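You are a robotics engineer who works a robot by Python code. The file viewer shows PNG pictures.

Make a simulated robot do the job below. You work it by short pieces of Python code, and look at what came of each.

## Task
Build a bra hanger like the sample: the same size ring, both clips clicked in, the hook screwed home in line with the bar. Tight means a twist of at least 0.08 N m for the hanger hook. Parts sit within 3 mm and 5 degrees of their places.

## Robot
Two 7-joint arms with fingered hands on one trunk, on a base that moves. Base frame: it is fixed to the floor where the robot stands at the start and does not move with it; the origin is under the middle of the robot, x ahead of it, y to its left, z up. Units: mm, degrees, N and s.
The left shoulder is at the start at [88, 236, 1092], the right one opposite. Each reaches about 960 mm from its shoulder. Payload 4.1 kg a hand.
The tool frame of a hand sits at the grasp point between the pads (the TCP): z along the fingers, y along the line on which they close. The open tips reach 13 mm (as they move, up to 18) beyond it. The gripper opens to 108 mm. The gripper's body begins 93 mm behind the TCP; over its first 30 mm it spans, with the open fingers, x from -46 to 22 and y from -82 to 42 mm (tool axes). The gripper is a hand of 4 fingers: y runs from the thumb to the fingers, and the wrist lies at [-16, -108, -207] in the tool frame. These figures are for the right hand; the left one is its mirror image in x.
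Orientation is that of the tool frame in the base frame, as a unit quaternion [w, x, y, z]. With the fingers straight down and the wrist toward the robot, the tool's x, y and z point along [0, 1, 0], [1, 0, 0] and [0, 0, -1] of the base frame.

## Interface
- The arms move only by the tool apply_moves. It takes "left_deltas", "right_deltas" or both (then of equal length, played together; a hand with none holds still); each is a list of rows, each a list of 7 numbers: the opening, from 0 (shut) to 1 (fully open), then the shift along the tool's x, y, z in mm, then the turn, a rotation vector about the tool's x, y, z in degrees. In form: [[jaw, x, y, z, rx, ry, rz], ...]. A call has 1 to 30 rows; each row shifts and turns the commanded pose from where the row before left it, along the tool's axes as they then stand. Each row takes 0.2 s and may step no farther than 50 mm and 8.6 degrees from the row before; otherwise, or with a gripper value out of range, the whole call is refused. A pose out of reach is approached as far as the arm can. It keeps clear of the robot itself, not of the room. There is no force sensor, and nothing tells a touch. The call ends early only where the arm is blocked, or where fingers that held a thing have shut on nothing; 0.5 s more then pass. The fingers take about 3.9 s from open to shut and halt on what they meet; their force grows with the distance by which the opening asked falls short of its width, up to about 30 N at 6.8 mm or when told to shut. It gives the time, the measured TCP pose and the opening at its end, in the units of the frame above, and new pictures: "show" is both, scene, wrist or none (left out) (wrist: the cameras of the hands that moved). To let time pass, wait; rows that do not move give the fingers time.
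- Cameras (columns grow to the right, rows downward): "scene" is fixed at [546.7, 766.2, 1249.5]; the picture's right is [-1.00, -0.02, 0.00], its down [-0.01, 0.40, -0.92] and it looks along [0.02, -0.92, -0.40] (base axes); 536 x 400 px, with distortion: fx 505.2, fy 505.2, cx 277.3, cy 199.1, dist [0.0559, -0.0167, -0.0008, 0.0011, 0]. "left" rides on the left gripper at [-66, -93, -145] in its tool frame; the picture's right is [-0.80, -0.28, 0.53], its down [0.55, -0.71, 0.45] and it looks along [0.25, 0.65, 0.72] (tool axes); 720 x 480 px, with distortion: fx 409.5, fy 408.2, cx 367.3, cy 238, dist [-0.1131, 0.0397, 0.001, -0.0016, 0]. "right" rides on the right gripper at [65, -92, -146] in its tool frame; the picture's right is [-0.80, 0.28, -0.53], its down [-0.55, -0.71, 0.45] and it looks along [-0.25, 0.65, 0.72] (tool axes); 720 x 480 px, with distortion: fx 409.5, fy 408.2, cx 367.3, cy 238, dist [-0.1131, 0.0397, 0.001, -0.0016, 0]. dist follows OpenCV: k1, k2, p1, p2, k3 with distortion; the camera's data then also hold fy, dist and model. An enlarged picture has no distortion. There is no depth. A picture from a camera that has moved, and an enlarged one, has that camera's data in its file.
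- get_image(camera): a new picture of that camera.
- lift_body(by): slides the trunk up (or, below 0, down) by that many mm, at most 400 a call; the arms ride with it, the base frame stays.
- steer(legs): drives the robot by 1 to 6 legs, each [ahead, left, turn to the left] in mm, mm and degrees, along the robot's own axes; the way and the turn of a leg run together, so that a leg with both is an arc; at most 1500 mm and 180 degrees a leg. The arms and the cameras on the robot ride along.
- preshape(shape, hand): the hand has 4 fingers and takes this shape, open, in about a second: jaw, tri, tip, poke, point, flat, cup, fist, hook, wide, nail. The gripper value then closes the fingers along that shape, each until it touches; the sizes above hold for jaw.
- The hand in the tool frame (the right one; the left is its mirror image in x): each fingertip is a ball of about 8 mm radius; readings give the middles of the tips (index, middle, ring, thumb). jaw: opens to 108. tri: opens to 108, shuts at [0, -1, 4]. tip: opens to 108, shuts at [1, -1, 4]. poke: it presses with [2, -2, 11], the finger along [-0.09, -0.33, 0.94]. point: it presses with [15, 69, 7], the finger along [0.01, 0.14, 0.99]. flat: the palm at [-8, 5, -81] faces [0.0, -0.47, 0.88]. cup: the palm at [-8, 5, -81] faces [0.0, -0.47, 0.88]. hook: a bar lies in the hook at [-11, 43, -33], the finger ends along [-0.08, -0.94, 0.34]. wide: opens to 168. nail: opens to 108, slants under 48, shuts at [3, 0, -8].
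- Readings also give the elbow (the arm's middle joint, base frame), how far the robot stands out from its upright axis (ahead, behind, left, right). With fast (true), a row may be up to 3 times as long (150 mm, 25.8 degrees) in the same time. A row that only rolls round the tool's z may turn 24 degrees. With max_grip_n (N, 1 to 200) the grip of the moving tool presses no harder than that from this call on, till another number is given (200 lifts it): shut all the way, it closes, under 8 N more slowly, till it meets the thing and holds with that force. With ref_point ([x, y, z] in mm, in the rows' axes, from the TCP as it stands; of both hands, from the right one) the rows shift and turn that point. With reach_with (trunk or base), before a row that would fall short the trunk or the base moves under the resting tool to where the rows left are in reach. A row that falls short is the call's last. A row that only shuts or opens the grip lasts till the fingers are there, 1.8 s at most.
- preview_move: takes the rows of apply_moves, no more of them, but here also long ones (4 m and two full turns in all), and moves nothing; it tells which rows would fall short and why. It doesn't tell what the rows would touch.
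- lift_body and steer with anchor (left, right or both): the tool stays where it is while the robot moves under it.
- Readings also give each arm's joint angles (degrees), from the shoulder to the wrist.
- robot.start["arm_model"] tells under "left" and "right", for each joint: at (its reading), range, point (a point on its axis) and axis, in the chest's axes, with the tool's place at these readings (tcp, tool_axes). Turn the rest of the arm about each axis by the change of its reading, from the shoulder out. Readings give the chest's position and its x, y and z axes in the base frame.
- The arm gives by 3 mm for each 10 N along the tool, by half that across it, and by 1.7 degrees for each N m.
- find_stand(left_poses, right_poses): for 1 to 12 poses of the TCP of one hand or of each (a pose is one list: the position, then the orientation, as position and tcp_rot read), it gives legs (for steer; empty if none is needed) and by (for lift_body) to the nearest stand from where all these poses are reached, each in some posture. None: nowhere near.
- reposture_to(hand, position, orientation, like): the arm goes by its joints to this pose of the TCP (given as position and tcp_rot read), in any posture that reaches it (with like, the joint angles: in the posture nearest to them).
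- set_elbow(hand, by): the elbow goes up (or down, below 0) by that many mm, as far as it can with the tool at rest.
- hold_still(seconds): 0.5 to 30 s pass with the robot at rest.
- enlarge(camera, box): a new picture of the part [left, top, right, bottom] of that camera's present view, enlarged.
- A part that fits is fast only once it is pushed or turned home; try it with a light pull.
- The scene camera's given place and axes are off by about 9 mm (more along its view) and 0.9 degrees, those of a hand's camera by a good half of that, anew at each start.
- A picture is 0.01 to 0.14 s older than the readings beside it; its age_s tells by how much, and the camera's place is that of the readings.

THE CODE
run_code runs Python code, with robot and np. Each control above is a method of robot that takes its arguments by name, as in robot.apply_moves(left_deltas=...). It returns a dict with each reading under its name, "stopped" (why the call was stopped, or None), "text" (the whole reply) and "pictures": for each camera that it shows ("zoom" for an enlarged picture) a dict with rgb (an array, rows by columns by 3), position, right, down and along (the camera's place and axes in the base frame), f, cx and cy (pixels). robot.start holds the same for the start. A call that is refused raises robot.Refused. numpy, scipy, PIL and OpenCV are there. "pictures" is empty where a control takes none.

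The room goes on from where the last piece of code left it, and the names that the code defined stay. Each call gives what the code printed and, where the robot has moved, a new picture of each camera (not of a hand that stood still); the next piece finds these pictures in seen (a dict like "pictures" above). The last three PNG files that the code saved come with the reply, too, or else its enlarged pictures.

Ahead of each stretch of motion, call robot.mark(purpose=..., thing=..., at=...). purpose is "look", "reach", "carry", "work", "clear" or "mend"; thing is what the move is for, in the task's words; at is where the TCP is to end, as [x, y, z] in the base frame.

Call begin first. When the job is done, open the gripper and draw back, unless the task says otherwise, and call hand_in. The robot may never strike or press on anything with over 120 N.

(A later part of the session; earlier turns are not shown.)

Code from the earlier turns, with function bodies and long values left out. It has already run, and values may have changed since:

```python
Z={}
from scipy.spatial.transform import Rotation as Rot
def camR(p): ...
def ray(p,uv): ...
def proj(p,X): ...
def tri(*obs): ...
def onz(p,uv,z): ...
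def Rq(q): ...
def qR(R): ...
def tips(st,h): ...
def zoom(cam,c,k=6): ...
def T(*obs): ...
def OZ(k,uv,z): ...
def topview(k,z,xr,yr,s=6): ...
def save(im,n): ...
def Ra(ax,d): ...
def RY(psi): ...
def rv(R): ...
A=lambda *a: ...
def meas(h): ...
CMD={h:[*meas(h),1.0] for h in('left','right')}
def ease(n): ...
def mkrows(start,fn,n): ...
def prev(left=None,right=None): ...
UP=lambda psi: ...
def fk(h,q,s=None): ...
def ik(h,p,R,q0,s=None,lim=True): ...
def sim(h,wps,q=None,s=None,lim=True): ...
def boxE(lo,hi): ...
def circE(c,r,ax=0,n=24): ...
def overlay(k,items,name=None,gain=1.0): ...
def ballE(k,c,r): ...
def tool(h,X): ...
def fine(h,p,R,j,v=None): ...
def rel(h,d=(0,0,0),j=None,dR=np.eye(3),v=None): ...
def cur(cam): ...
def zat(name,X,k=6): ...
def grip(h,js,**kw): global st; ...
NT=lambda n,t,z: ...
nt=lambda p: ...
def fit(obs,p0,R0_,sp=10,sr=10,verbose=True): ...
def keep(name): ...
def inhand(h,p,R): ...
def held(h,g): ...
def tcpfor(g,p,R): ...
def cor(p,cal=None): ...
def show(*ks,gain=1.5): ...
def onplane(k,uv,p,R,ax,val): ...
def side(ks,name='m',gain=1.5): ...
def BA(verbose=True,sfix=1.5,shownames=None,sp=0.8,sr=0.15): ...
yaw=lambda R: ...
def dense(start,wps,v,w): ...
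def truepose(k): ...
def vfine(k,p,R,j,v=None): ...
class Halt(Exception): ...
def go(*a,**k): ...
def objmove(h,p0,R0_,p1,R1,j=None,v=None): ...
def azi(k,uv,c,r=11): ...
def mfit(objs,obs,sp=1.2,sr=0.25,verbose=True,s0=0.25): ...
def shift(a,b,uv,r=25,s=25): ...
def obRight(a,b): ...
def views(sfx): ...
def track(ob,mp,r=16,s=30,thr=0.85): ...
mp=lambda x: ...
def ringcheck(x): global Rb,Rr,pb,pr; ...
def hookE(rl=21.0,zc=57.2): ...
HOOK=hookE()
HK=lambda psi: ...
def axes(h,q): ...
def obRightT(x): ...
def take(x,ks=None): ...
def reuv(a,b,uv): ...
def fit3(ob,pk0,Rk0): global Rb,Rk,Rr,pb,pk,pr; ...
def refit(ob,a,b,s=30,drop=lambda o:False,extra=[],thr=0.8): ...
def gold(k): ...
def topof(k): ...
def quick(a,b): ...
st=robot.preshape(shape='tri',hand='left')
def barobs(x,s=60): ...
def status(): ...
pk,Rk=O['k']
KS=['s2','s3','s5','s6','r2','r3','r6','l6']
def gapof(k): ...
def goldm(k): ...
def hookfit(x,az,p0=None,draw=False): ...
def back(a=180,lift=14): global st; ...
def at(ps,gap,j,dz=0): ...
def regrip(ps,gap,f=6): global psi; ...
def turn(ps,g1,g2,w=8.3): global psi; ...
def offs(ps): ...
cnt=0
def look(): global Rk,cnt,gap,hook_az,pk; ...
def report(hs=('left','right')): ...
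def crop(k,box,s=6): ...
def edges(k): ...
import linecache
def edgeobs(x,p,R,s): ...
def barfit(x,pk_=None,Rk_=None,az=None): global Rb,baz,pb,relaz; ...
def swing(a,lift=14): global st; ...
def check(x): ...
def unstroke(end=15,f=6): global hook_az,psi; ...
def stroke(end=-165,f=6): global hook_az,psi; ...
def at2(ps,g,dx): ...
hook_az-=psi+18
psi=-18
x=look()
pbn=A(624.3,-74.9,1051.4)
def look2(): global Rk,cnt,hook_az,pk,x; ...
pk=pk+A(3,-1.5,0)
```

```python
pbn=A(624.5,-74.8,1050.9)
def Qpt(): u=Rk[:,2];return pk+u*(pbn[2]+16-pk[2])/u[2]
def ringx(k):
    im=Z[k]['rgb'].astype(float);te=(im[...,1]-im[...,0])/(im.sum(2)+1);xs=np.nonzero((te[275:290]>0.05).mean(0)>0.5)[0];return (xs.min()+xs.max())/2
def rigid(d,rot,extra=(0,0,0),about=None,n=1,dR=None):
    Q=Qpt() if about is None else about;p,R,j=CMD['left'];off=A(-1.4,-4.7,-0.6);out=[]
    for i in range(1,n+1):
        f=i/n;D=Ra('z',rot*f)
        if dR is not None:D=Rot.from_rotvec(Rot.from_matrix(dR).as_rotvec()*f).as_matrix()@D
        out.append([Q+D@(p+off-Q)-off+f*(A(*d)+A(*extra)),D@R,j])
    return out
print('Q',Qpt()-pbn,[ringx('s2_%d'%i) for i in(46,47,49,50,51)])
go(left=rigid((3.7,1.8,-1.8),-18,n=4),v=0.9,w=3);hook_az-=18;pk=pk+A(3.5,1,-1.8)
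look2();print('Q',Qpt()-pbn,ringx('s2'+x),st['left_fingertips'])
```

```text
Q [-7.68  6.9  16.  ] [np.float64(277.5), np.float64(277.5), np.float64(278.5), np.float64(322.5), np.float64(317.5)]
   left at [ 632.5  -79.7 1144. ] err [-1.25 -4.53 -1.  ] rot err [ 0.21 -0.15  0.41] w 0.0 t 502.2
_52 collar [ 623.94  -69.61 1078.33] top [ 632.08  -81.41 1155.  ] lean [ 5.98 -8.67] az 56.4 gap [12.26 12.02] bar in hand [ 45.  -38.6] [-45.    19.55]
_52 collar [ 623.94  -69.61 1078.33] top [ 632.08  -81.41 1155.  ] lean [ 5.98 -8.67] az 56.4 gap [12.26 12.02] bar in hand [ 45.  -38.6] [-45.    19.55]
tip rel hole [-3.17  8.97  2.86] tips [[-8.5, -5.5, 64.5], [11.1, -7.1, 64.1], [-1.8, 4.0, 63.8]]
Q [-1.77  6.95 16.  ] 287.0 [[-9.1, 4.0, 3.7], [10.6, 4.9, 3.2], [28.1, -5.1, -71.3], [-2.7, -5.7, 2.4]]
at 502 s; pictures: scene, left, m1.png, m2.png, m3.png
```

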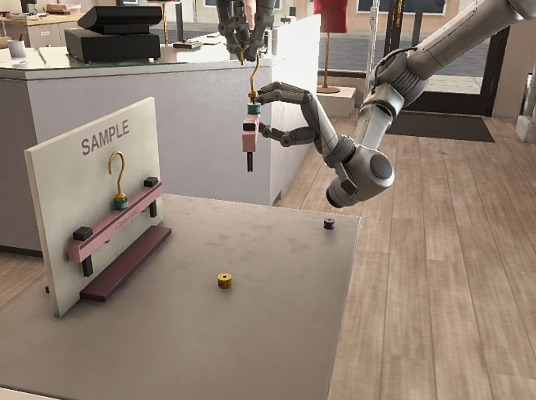

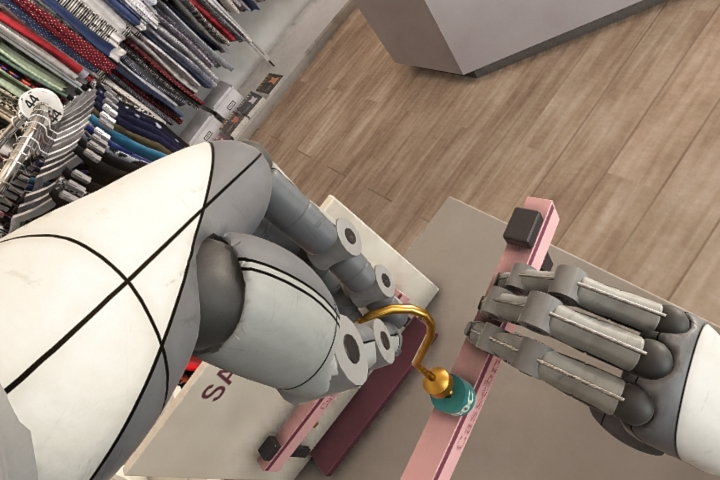

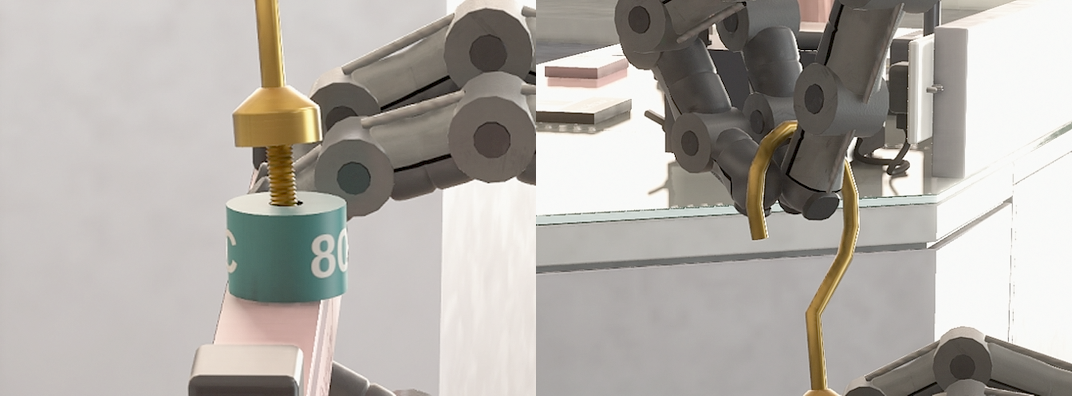

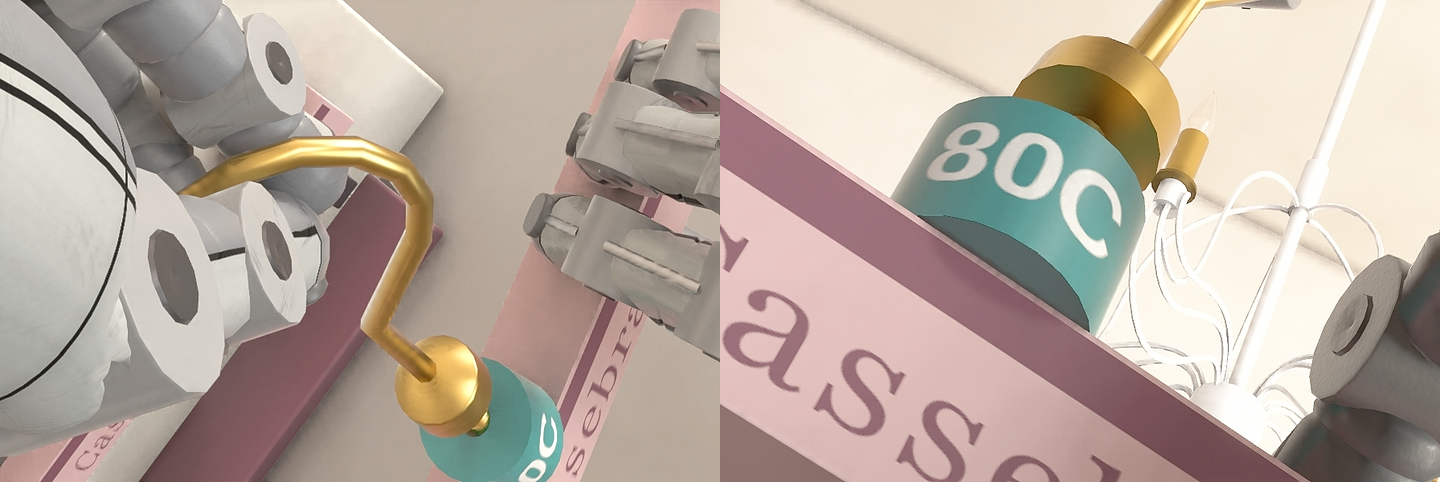

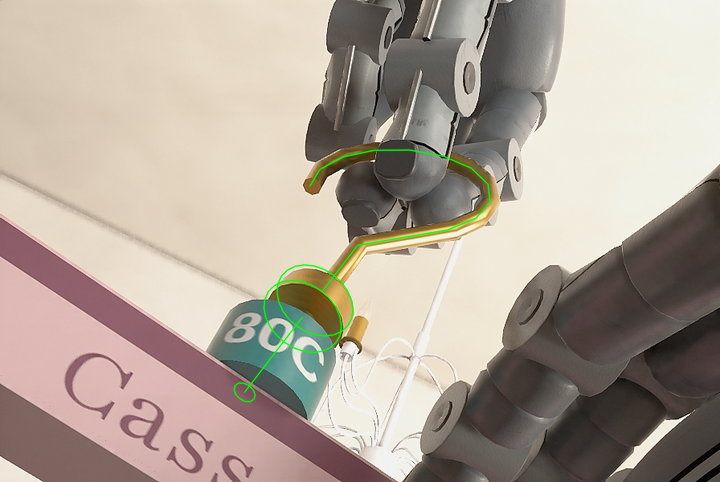

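```python
go(left=rigid((1.2,-4.8,-0.8),18,n=4),v=0.9,w=3);hook_az+=18;pk=pk+A(1.5,-4,-0.8)
look2();print('Q',Qpt()-pbn,ringx('s2'+x),st['left_fingertips'])
```

```text
left at [ 637.   -82.4 1143.8] err [-1.2  -5.99 -0.4 ] rot err [0.19 0.13 0.18] w 0.0 t 504.1
_53 collar [ 625.88  -71.04 1079.3 ] top [ 636.42  -82.62 1155.71] lean [ 7.74 -8.5 ] az 66.7 gap [12.99 12.74] bar in hand [ 45.   -30.03] [-39.72  17.03]
_53 collar [ 625.87  -71.06 1079.29] top [ 636.42  -82.61 1155.71] lean [ 7.75 -8.49] az 66.7 gap [12.99 12.74] bar in hand [ 45.   -30.03] [-39.72  17.03]
tip rel hole [-2.01  7.45  3.9 ] tips [[-9.7, -8.8, 63.5], [8.7, -6.1, 63.0], [-3.6, 2.3, 62.6]]
Q [-0.34  5.62 16.  ] 279.0 [[-9.3, 4.6, 4.7], [9.2, 3.8, 3.2], [28.1, -5.1, -71.3], [-2.2, -5.8, 3.1]]
at 504 s; pictures: scene, left, m1.png, m2.png, m3.png
```

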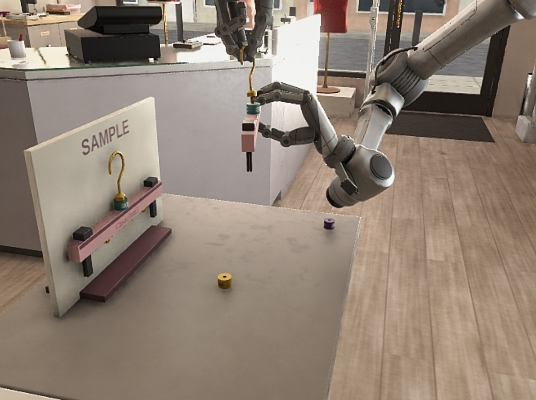

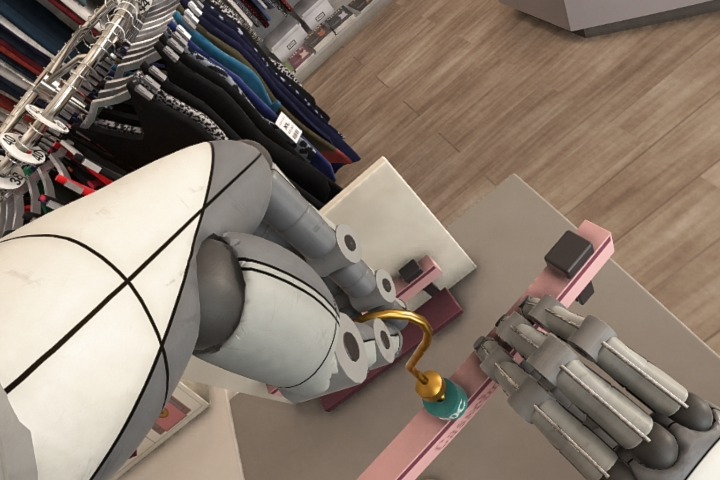

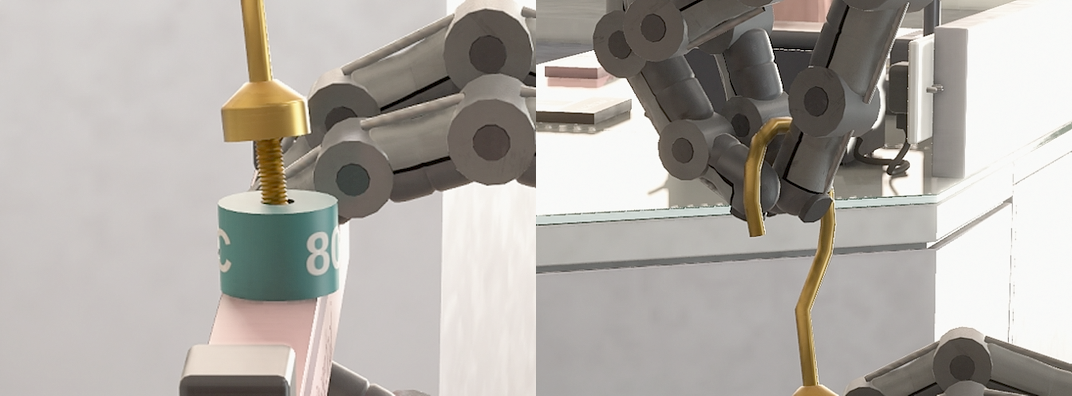

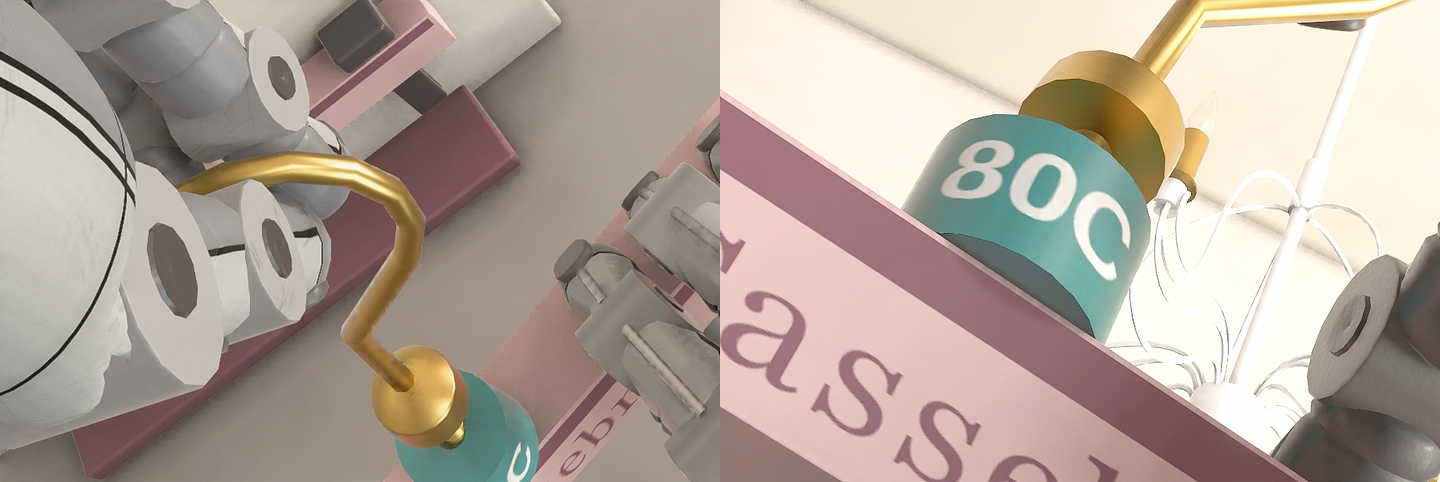

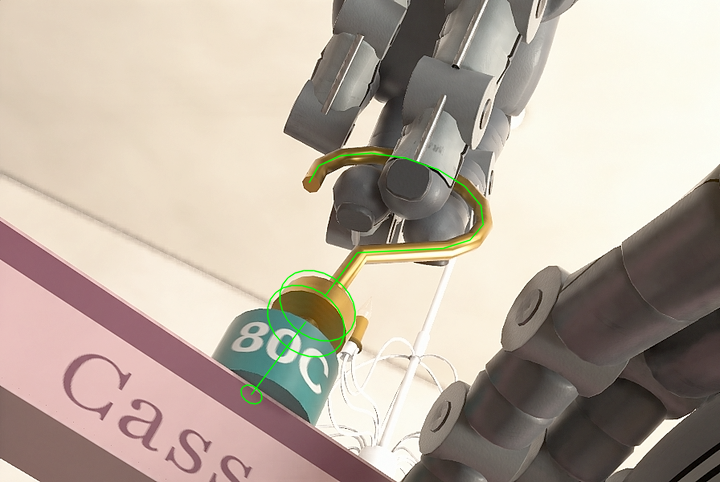

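```python
go(left=[rel('left',(-0.5,-0.3,3.0))],n=4)
look2();print('Q',Qpt()-pbn,ringx('s2'+x),st['left_fingertips'])
```

```text
left at [ 635.6  -81.2 1145.2] err [-2.1  -4.49 -2.  ] rot err [ 0.32 -0.05  0.18] w 0.0 t 505.4
_54 collar [ 626.32  -71.75 1079.37] top [ 636.43  -82.49 1155.96] lean [ 7.43 -7.89] az 68.4 gap [13.23 13.11] bar in hand [ 45.   -30.05] [-43.94  14.94]
_54 collar [ 626.32  -71.75 1079.37] top [ 636.43  -82.5  1155.96] lean [ 7.43 -7.89] az 68.4 gap [13.23 13.11] bar in hand [ 45.   -30.05] [-43.94  14.94]
tip rel hole [-1.42  6.5   3.92] tips [[-9.2, -6.5, 64.1], [9.2, -4.4, 63.8], [-1.8, 3.2, 63.8]]
Q [ 0.17  4.8  16.  ] 274.0 [[-9.3, 4.6, 4.7], [9.2, 3.8, 3.2], [27.5, -5.2, -69.1], [-1.3, -4.4, 2.8]]
at 505 s; pictures: scene, m1.png, m2.png, m3.png
```

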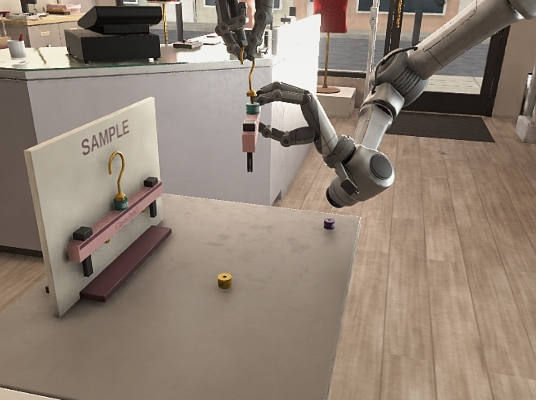

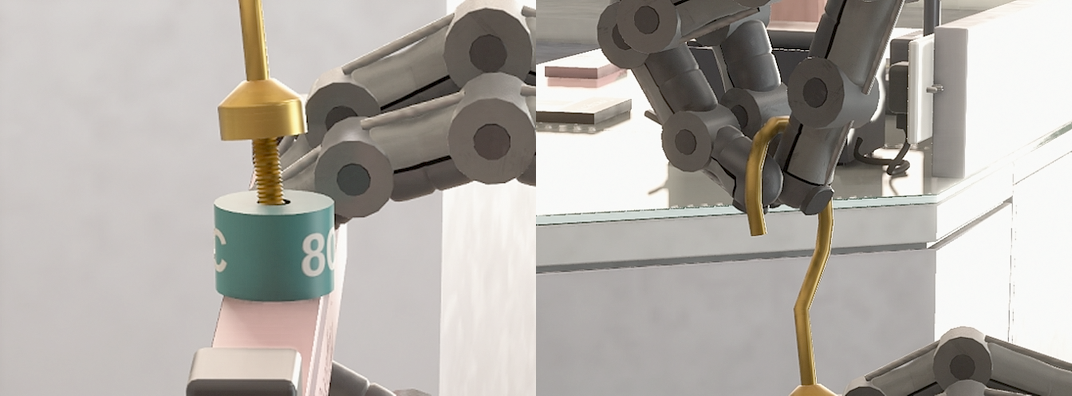

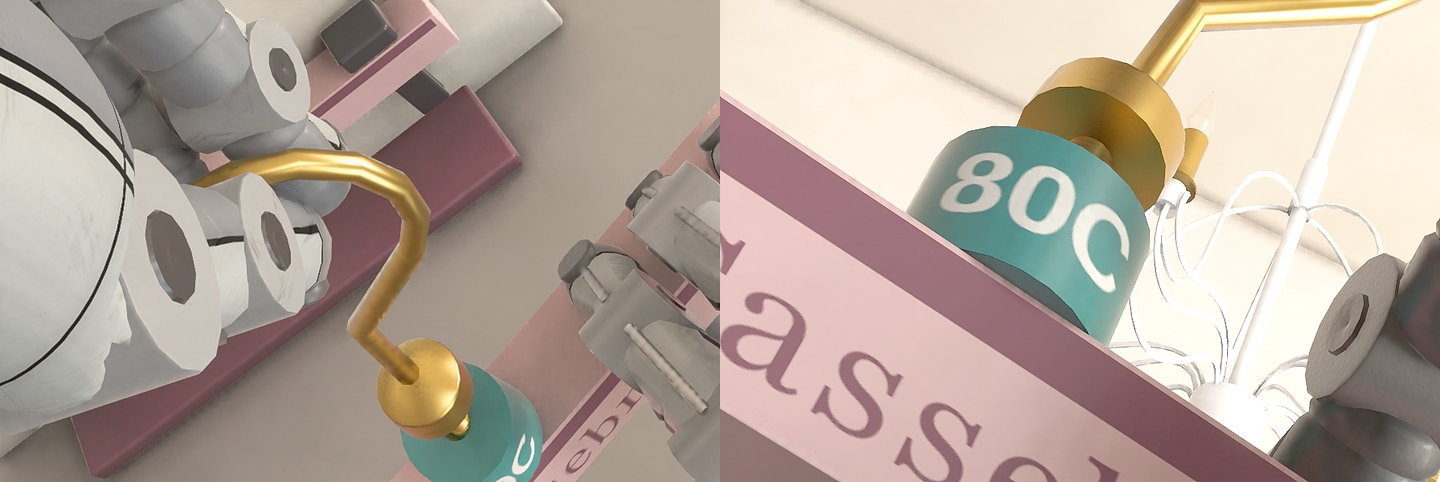

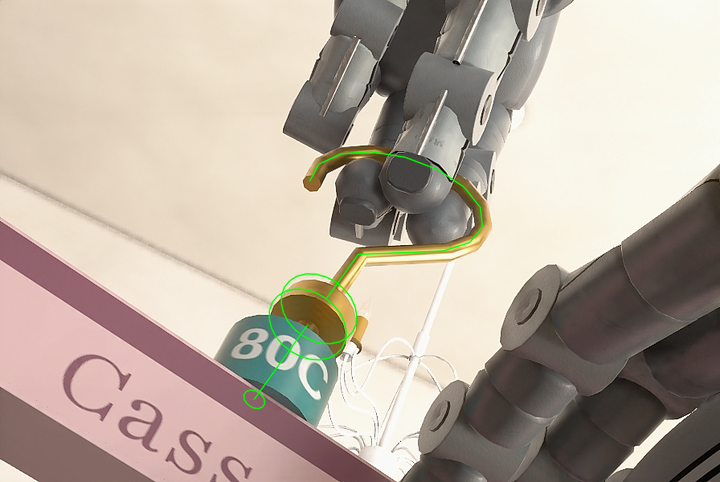

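```python
go(left=[rel('left',(-2.5,-4.8,0.7))],n=6)
look2();print('Q',Qpt()-pbn,ringx('s2'+x),st['left_fingertips'])
```

```text
left at [ 633.6  -86.8 1148.2] err [-1.6  -5.29  0.3 ] rot err [ 0.32 -0.05  0.18] w 0.0 t 507.1
_55 collar [ 626.93  -73.84 1081.35] top [ 634.39  -87.27 1157.82] lean [ 5.48 -9.86] az 66.2 gap [13.39 13.44] bar in hand [ 45.  -30.1] [-43.8   14.95]
_55 collar [ 626.93  -73.84 1081.35] top [ 634.39  -87.27 1157.82] lean [ 5.48 -9.87] az 66.2 gap [13.39 13.44] bar in hand [ 45.  -30.1] [-43.8   14.95]
tip rel hole [0.04 5.27 5.94] tips [[-10.2, -5.3, 66.3], [8.8, -2.9, 64.7], [-3.1, 3.2, 65.2]]
Q [ 1.02  3.5  16.  ] 269.5 [[-9.2, 3.3, 3.8], [10.0, 2.8, 2.9], [27.9, -5.5, -70.0], [-1.3, -4.4, 2.8]]
at 507 s; pictures: scene, left, m1.png, m2.png, m3.png
```

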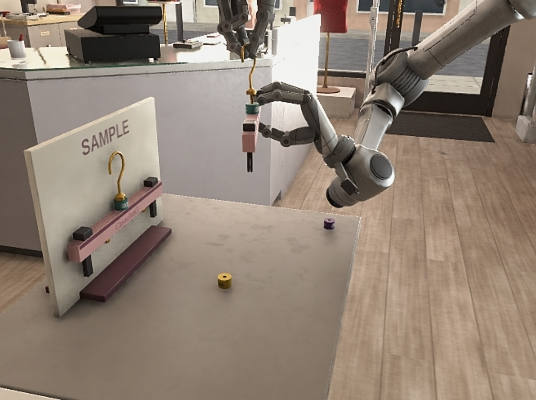

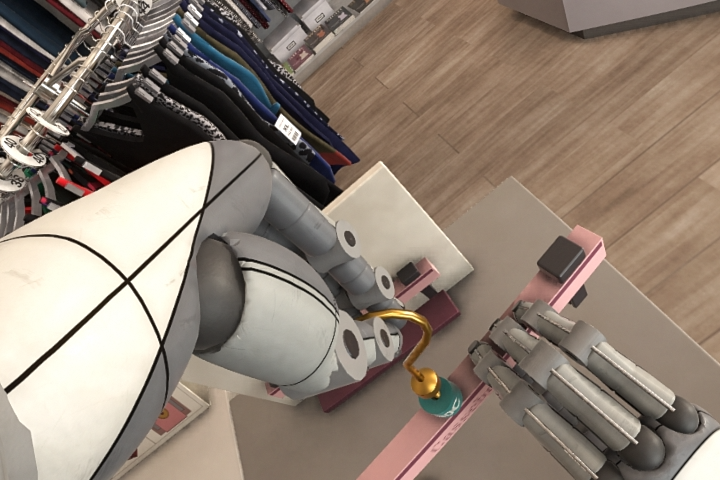

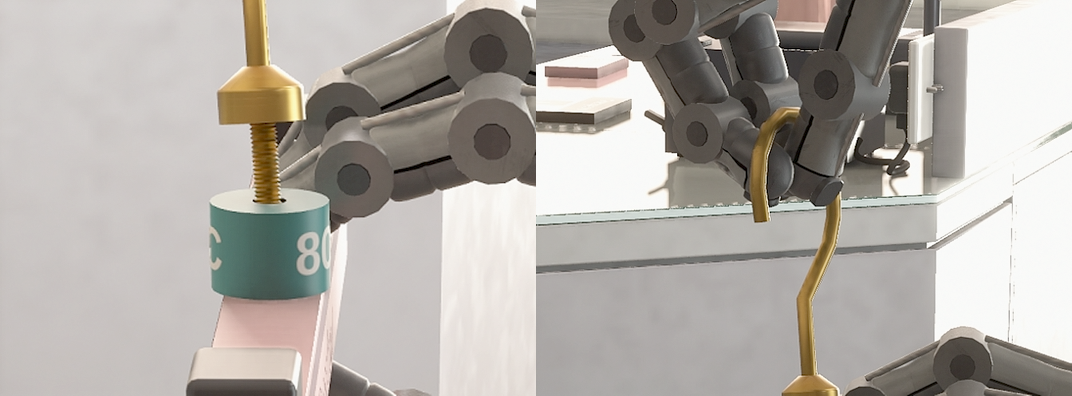

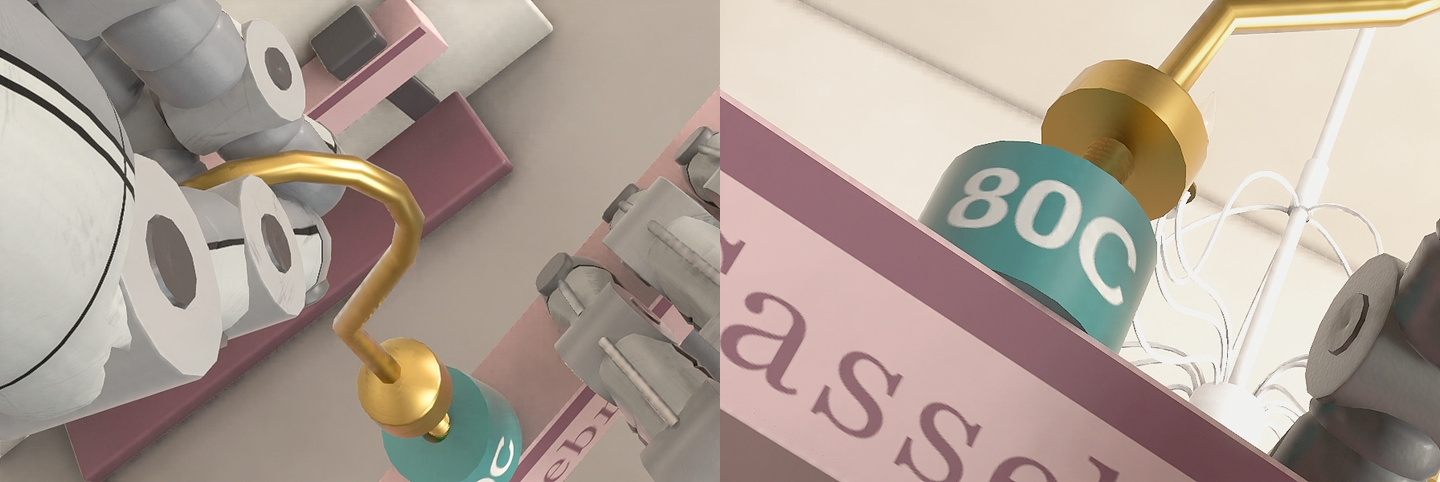

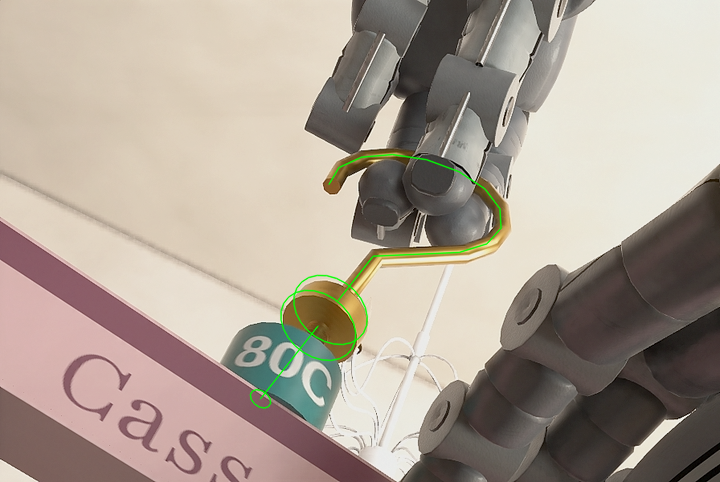

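```python
go(left=[rel('left',(-4.0,-4.5,-1.2))],n=6)
look2();print('Q',Qpt()-pbn,ringx('s2'+x),st['left_fingertips'])
```

```text
left at [ 629.8  -91.7 1144.7] err [-1.4  -5.69 -2.  ] rot err [ 0.32 -0.05  0.18] w 0.0 t 508.8
_56 collar [ 626.84  -78.13 1079.58] top [ 630.23  -90.09 1156.58] lean [ 2.49 -8.79] az 61.0 gap [12.31 12.38] bar in hand [ 45.   -29.39] [-43.84  14.62]
_56 collar [ 626.9   -77.79 1079.7 ] top [ 630.24  -91.11 1156.48] lean [ 2.45 -9.79] az 61.3 gap [12.31 12.38] bar in hand [ 45.   -29.39] [-43.84  14.62]
tip rel hole [1.33 1.28 4.19] tips [[-11.0, -6.6, 64.4], [7.7, -2.6, 62.4], [-4.7, 2.4, 63.5]]
Q [ 1.85 -0.77 16.  ] 269.0 [[-9.2, 3.3, 3.8], [10.0, 2.8, 2.9], [27.9, -5.5, -70.0], [-1.3, -4.4, 2.8]]
at 509 s; pictures: scene, left, m1.png, m2.png, m3.png
```

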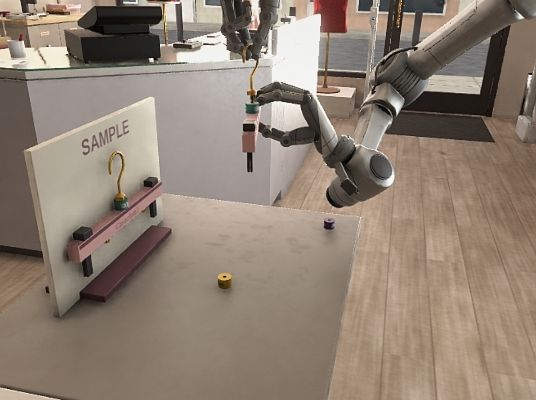

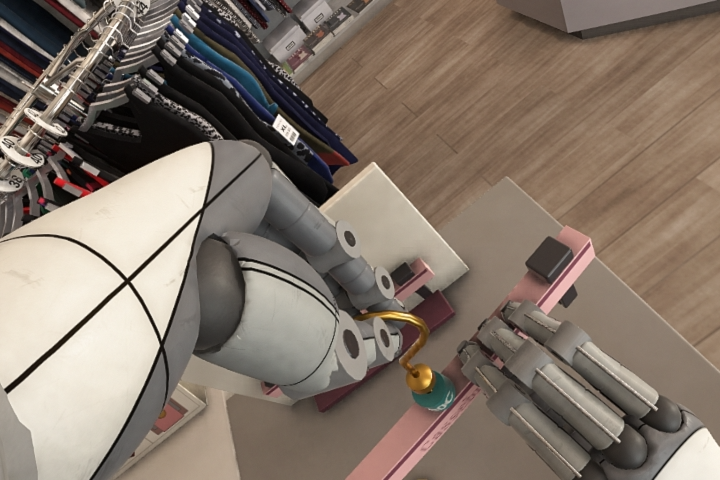

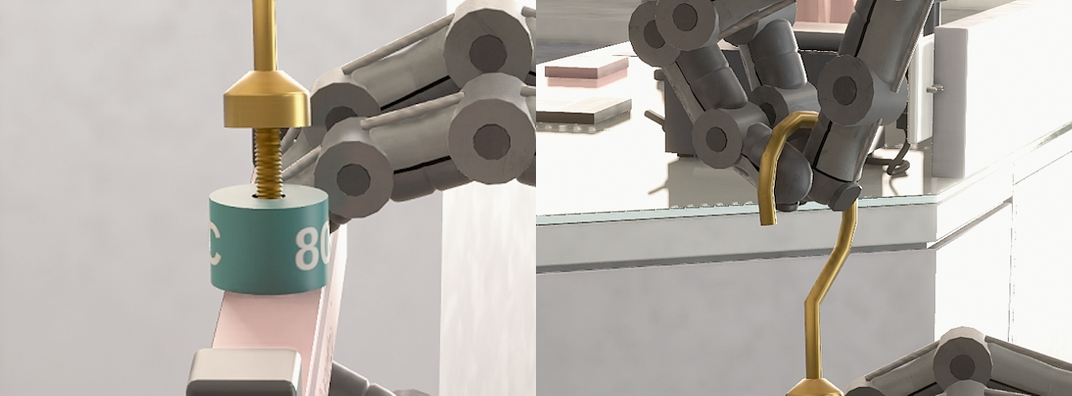

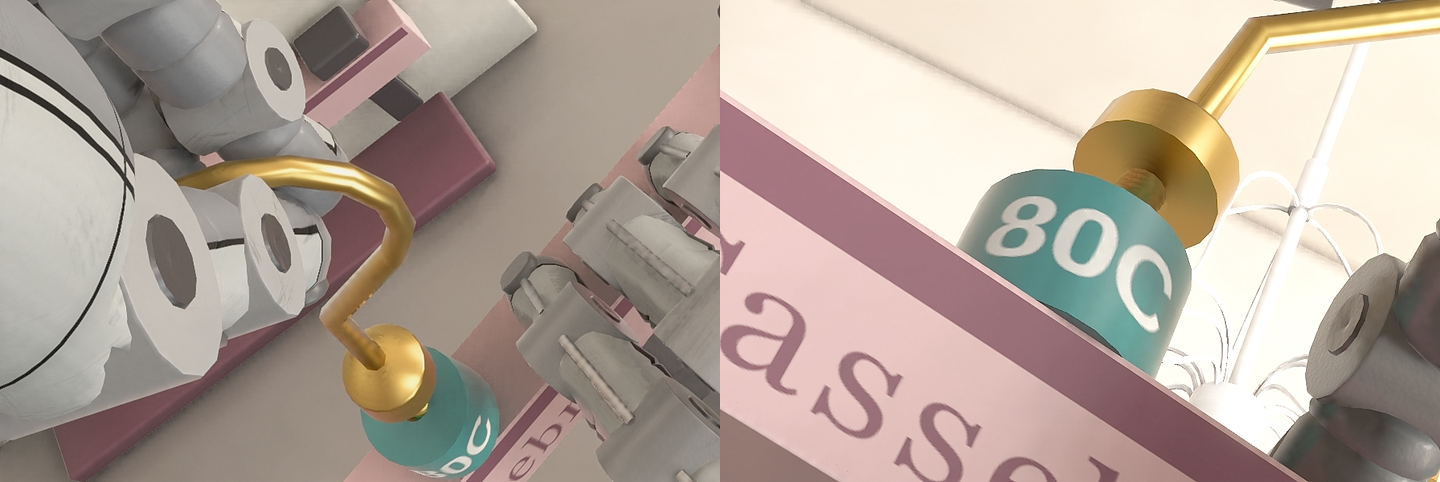

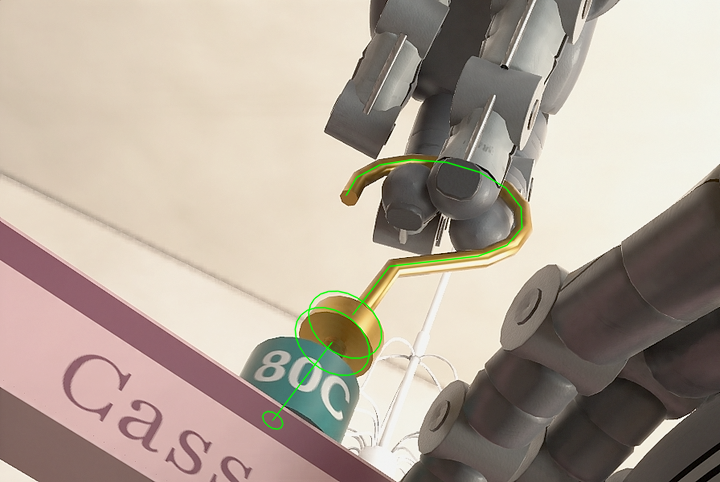

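```python
robot.mark(purpose="mend",thing="hook",at=[627,-77,1145])
W=rigid((-1.0,-0.5,-1.5),0,extra=(-1.5,4.0,0),about=pk+Rk@A(0,0,-20),n=4,dR=Ra('x',-6.5))
o=prev(left=W);assert 'every row is in reach' in o['text']
go(left=W,v=2.0,w=3);pk=pk+A(-1,3,-1)
_hf=hookfit
def hookfit2(x,az,p0=None,R0_=None):
    return _hf(x,az,p0)
look2();print('Q',Qpt()-pbn,ringx('s2'+x),st['left_fingertips'])
```

```text
every row is in reach
left fingertips at the last pose, as now bent (base frame): [[629.0, -89.0, 1143.0], [634.0, -71.0, 1142.0], [632.0, -42.0, 1212.0], [623.0, -79.0, 1143.0]]
   left at [ 627.6  -78.8 1145.6] err [-1.1  -6.14 -0.9 ] rot err [ 0.04  0.12 -0.01] w 0.0 t 511.7
_57 collar [ 626.29  -75.06 1078.61] top [ 628.15  -77.67 1156.55] lean [ 1.37 -1.92] az 61.6 gap [11.83 11.92] bar in hand [ 45.   -30.24] [-43.86  14.94]
_57 collar [ 626.29  -75.06 1078.61] top [ 628.15  -77.67 1156.55] lean [ 1.37 -1.92] az 61.6 gap [11.83 11.92] bar in hand [ 45.   -30.24] [-43.86  14.94]
tip rel hole [1.19 0.57 2.73] tips [[-10.3, -5.6, 64.8], [8.5, -1.7, 63.1], [-3.9, 3.4, 64.2]]
Q [ 1.51  0.13 16.  ] 267.0 [[-9.2, 3.3, 3.8], [10.0, 2.8, 2.9], [27.9, -5.5, -70.0], [-1.3, -4.4, 2.8]]
at 512 s; pictures: scene, left, m1.png, m2.png, m3.png
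```

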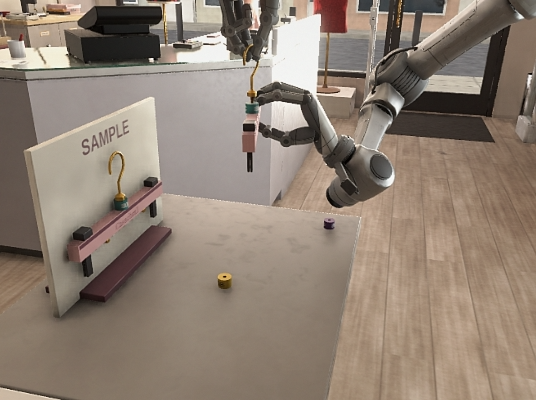

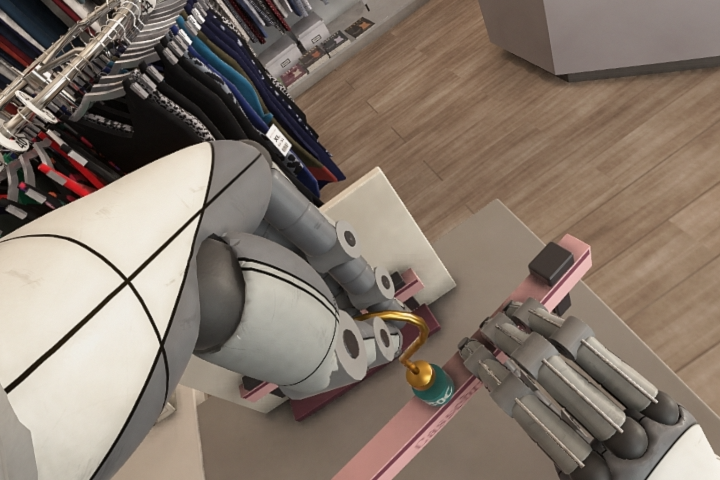

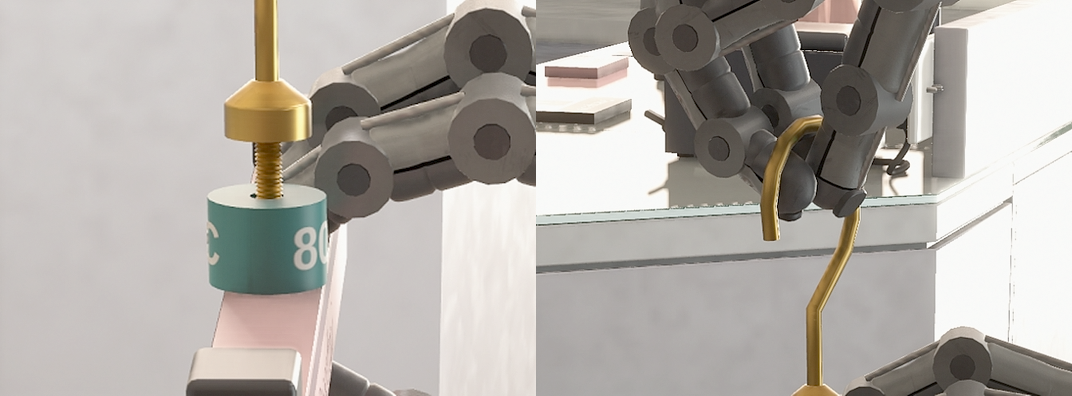

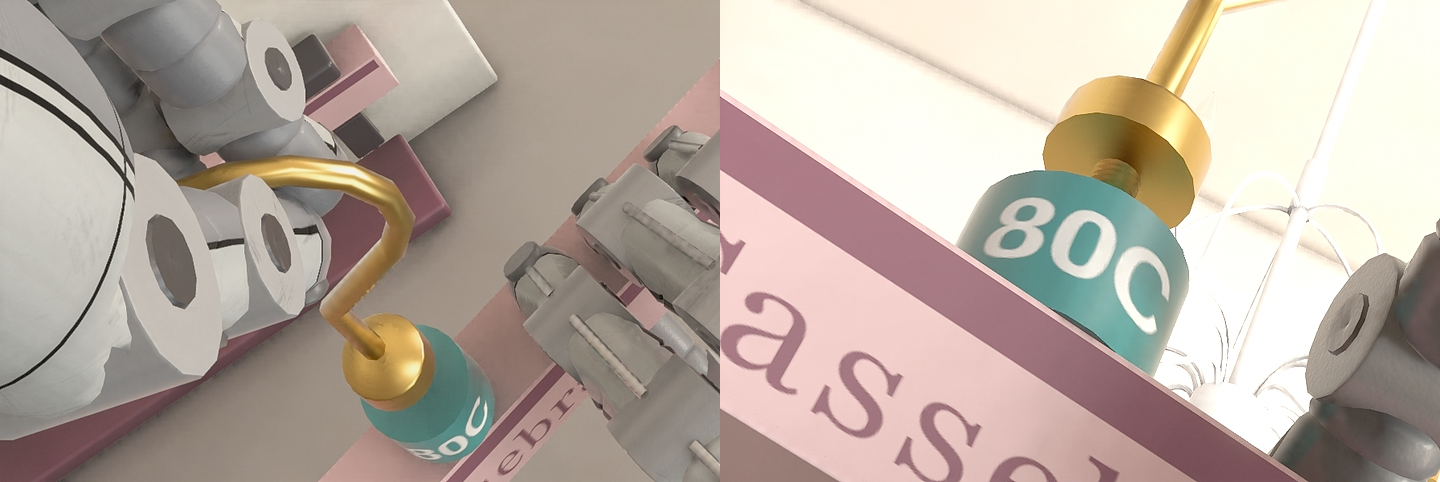

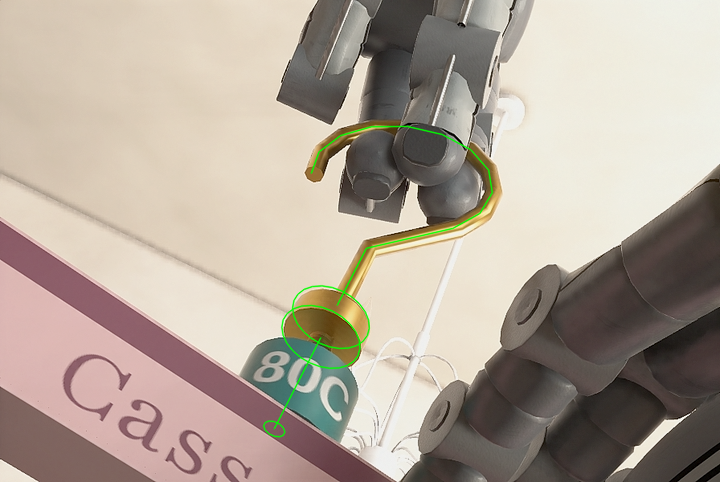

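```python
pbn=A(624.7,-74.85,1050.7)
go(left=[rel('left',(-1.7,-0.2,-0.5)),rel('left',(-1.7,-0.2,-1.6))],n=4);pk=pk+A(-1,0,-1.5)
look2();print('Q',Qpt()-pbn,ringx('s2'+x),st['left_fingertips'])
```

```text
left at [ 626.8  -78.9 1143.9] err [-0.2  -6.04 -1.  ] rot err [ 0.04  0.12 -0.01] w 0.0 t 513.0
_58 collar [ 625.78  -75.13 1076.37] top [ 627.68  -77.55 1154.31] lean [ 1.4  -1.78] az 61.8 gap [9.83 9.9 ] bar in hand [  5.83 -32.86] [-43.87  14.93]
_58 collar [ 625.77  -75.13 1076.37] top [ 627.68  -77.55 1154.31] lean [ 1.4  -1.78] az 61.8 gap [9.83 9.9 ] bar in hand [  5.83 -32.86] [-43.87  14.93]
tip rel hole [0.46 0.5  0.69] tips [[-10.6, -5.4, 65.3], [8.2, -1.5, 63.6], [-4.2, 3.6, 64.7]]
Q [ 0.84  0.02 16.  ] 267.0 [[-9.2, 3.3, 3.8], [10.0, 2.8, 2.9], [27.9, -5.5, -70.0], [-1.3, -4.4, 2.8]]
at 513 s; pictures: scene, m1.png, m2.png, m3.png
```

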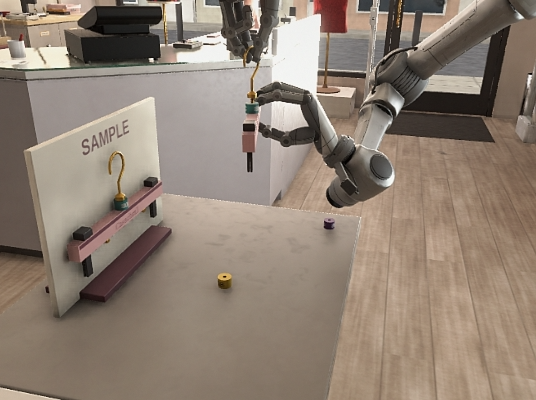

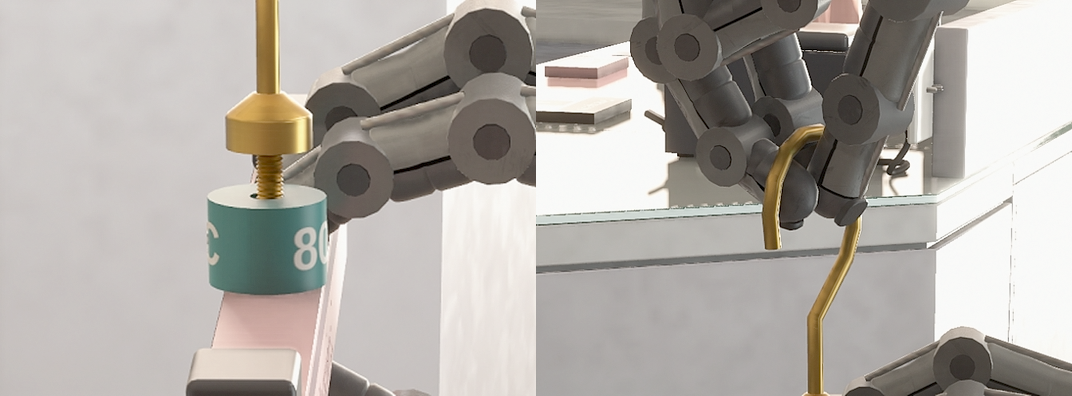

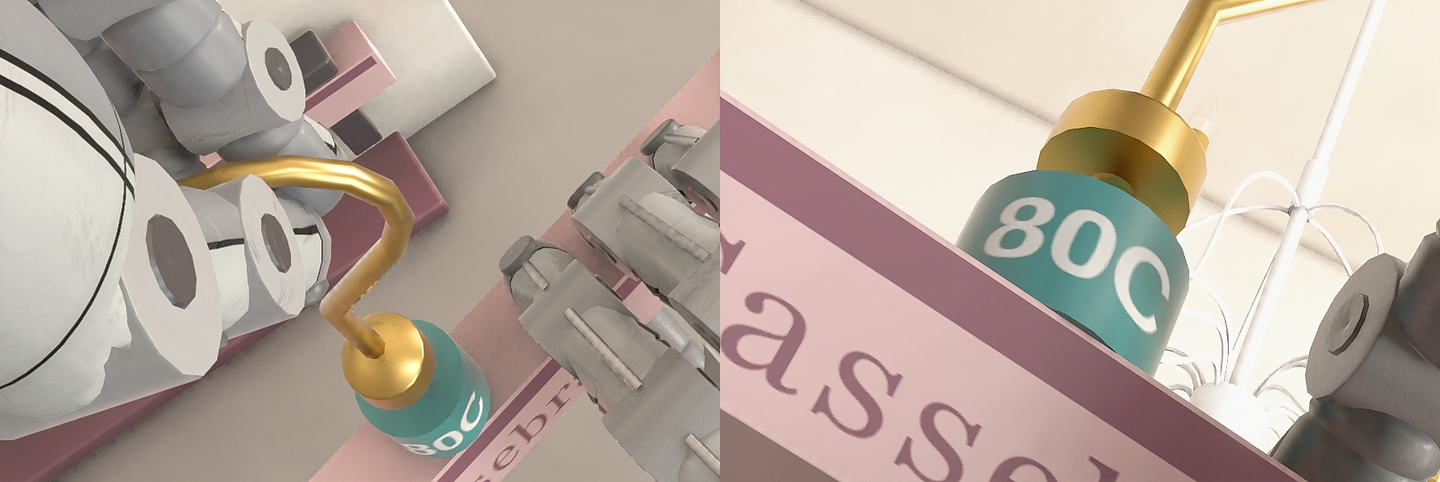

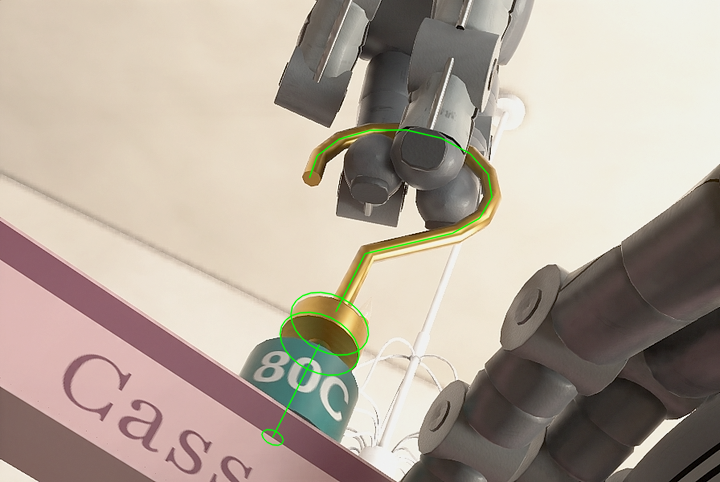

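```python
go(left=[rel('left',(-0.6,-0.2,-0.2)),rel('left',(-0.6,-0.2,-3.0))],n=5);pk=pk+A(-0.5,0,-3)
look2();print('Q',Qpt()-pbn,ringx('s2'+x),st['left_fingertips'])
```

```text
left at [ 625.6  -79.3 1140.5] err [-0.8  -6.24 -1.4 ] rot err [ 0.04  0.12 -0.01] w 0.0 t 514.5
_59 collar [ 625.68  -75.36 1073.27] top [ 626.7   -78.18 1151.22] lean [ 0.75 -2.07] az 61.8 gap [6.33 6.48] bar in hand [ 45.   -30.87] [-44.15  14.91]
_59 collar [ 625.69  -75.36 1073.27] top [ 626.7   -78.18 1151.22] lean [ 0.74 -2.07] az 61.7 gap [6.33 6.48] bar in hand [ 45.   -30.87] [-44.15  14.91]
tip rel hole [ 0.67  0.39 -2.41] tips [[-10.6, -5.0, 65.0], [8.1, -1.1, 63.2], [-4.2, 4.0, 64.5]]
Q [ 0.91 -0.27 16.  ] 268.0 [[-9.2, 3.3, 3.8], [10.0, 2.8, 2.9], [27.9, -5.5, -70.0], [-1.3, -4.4, 2.8]]
at 514 s; pictures: scene, left, m1.png, m2.png, m3.png
```

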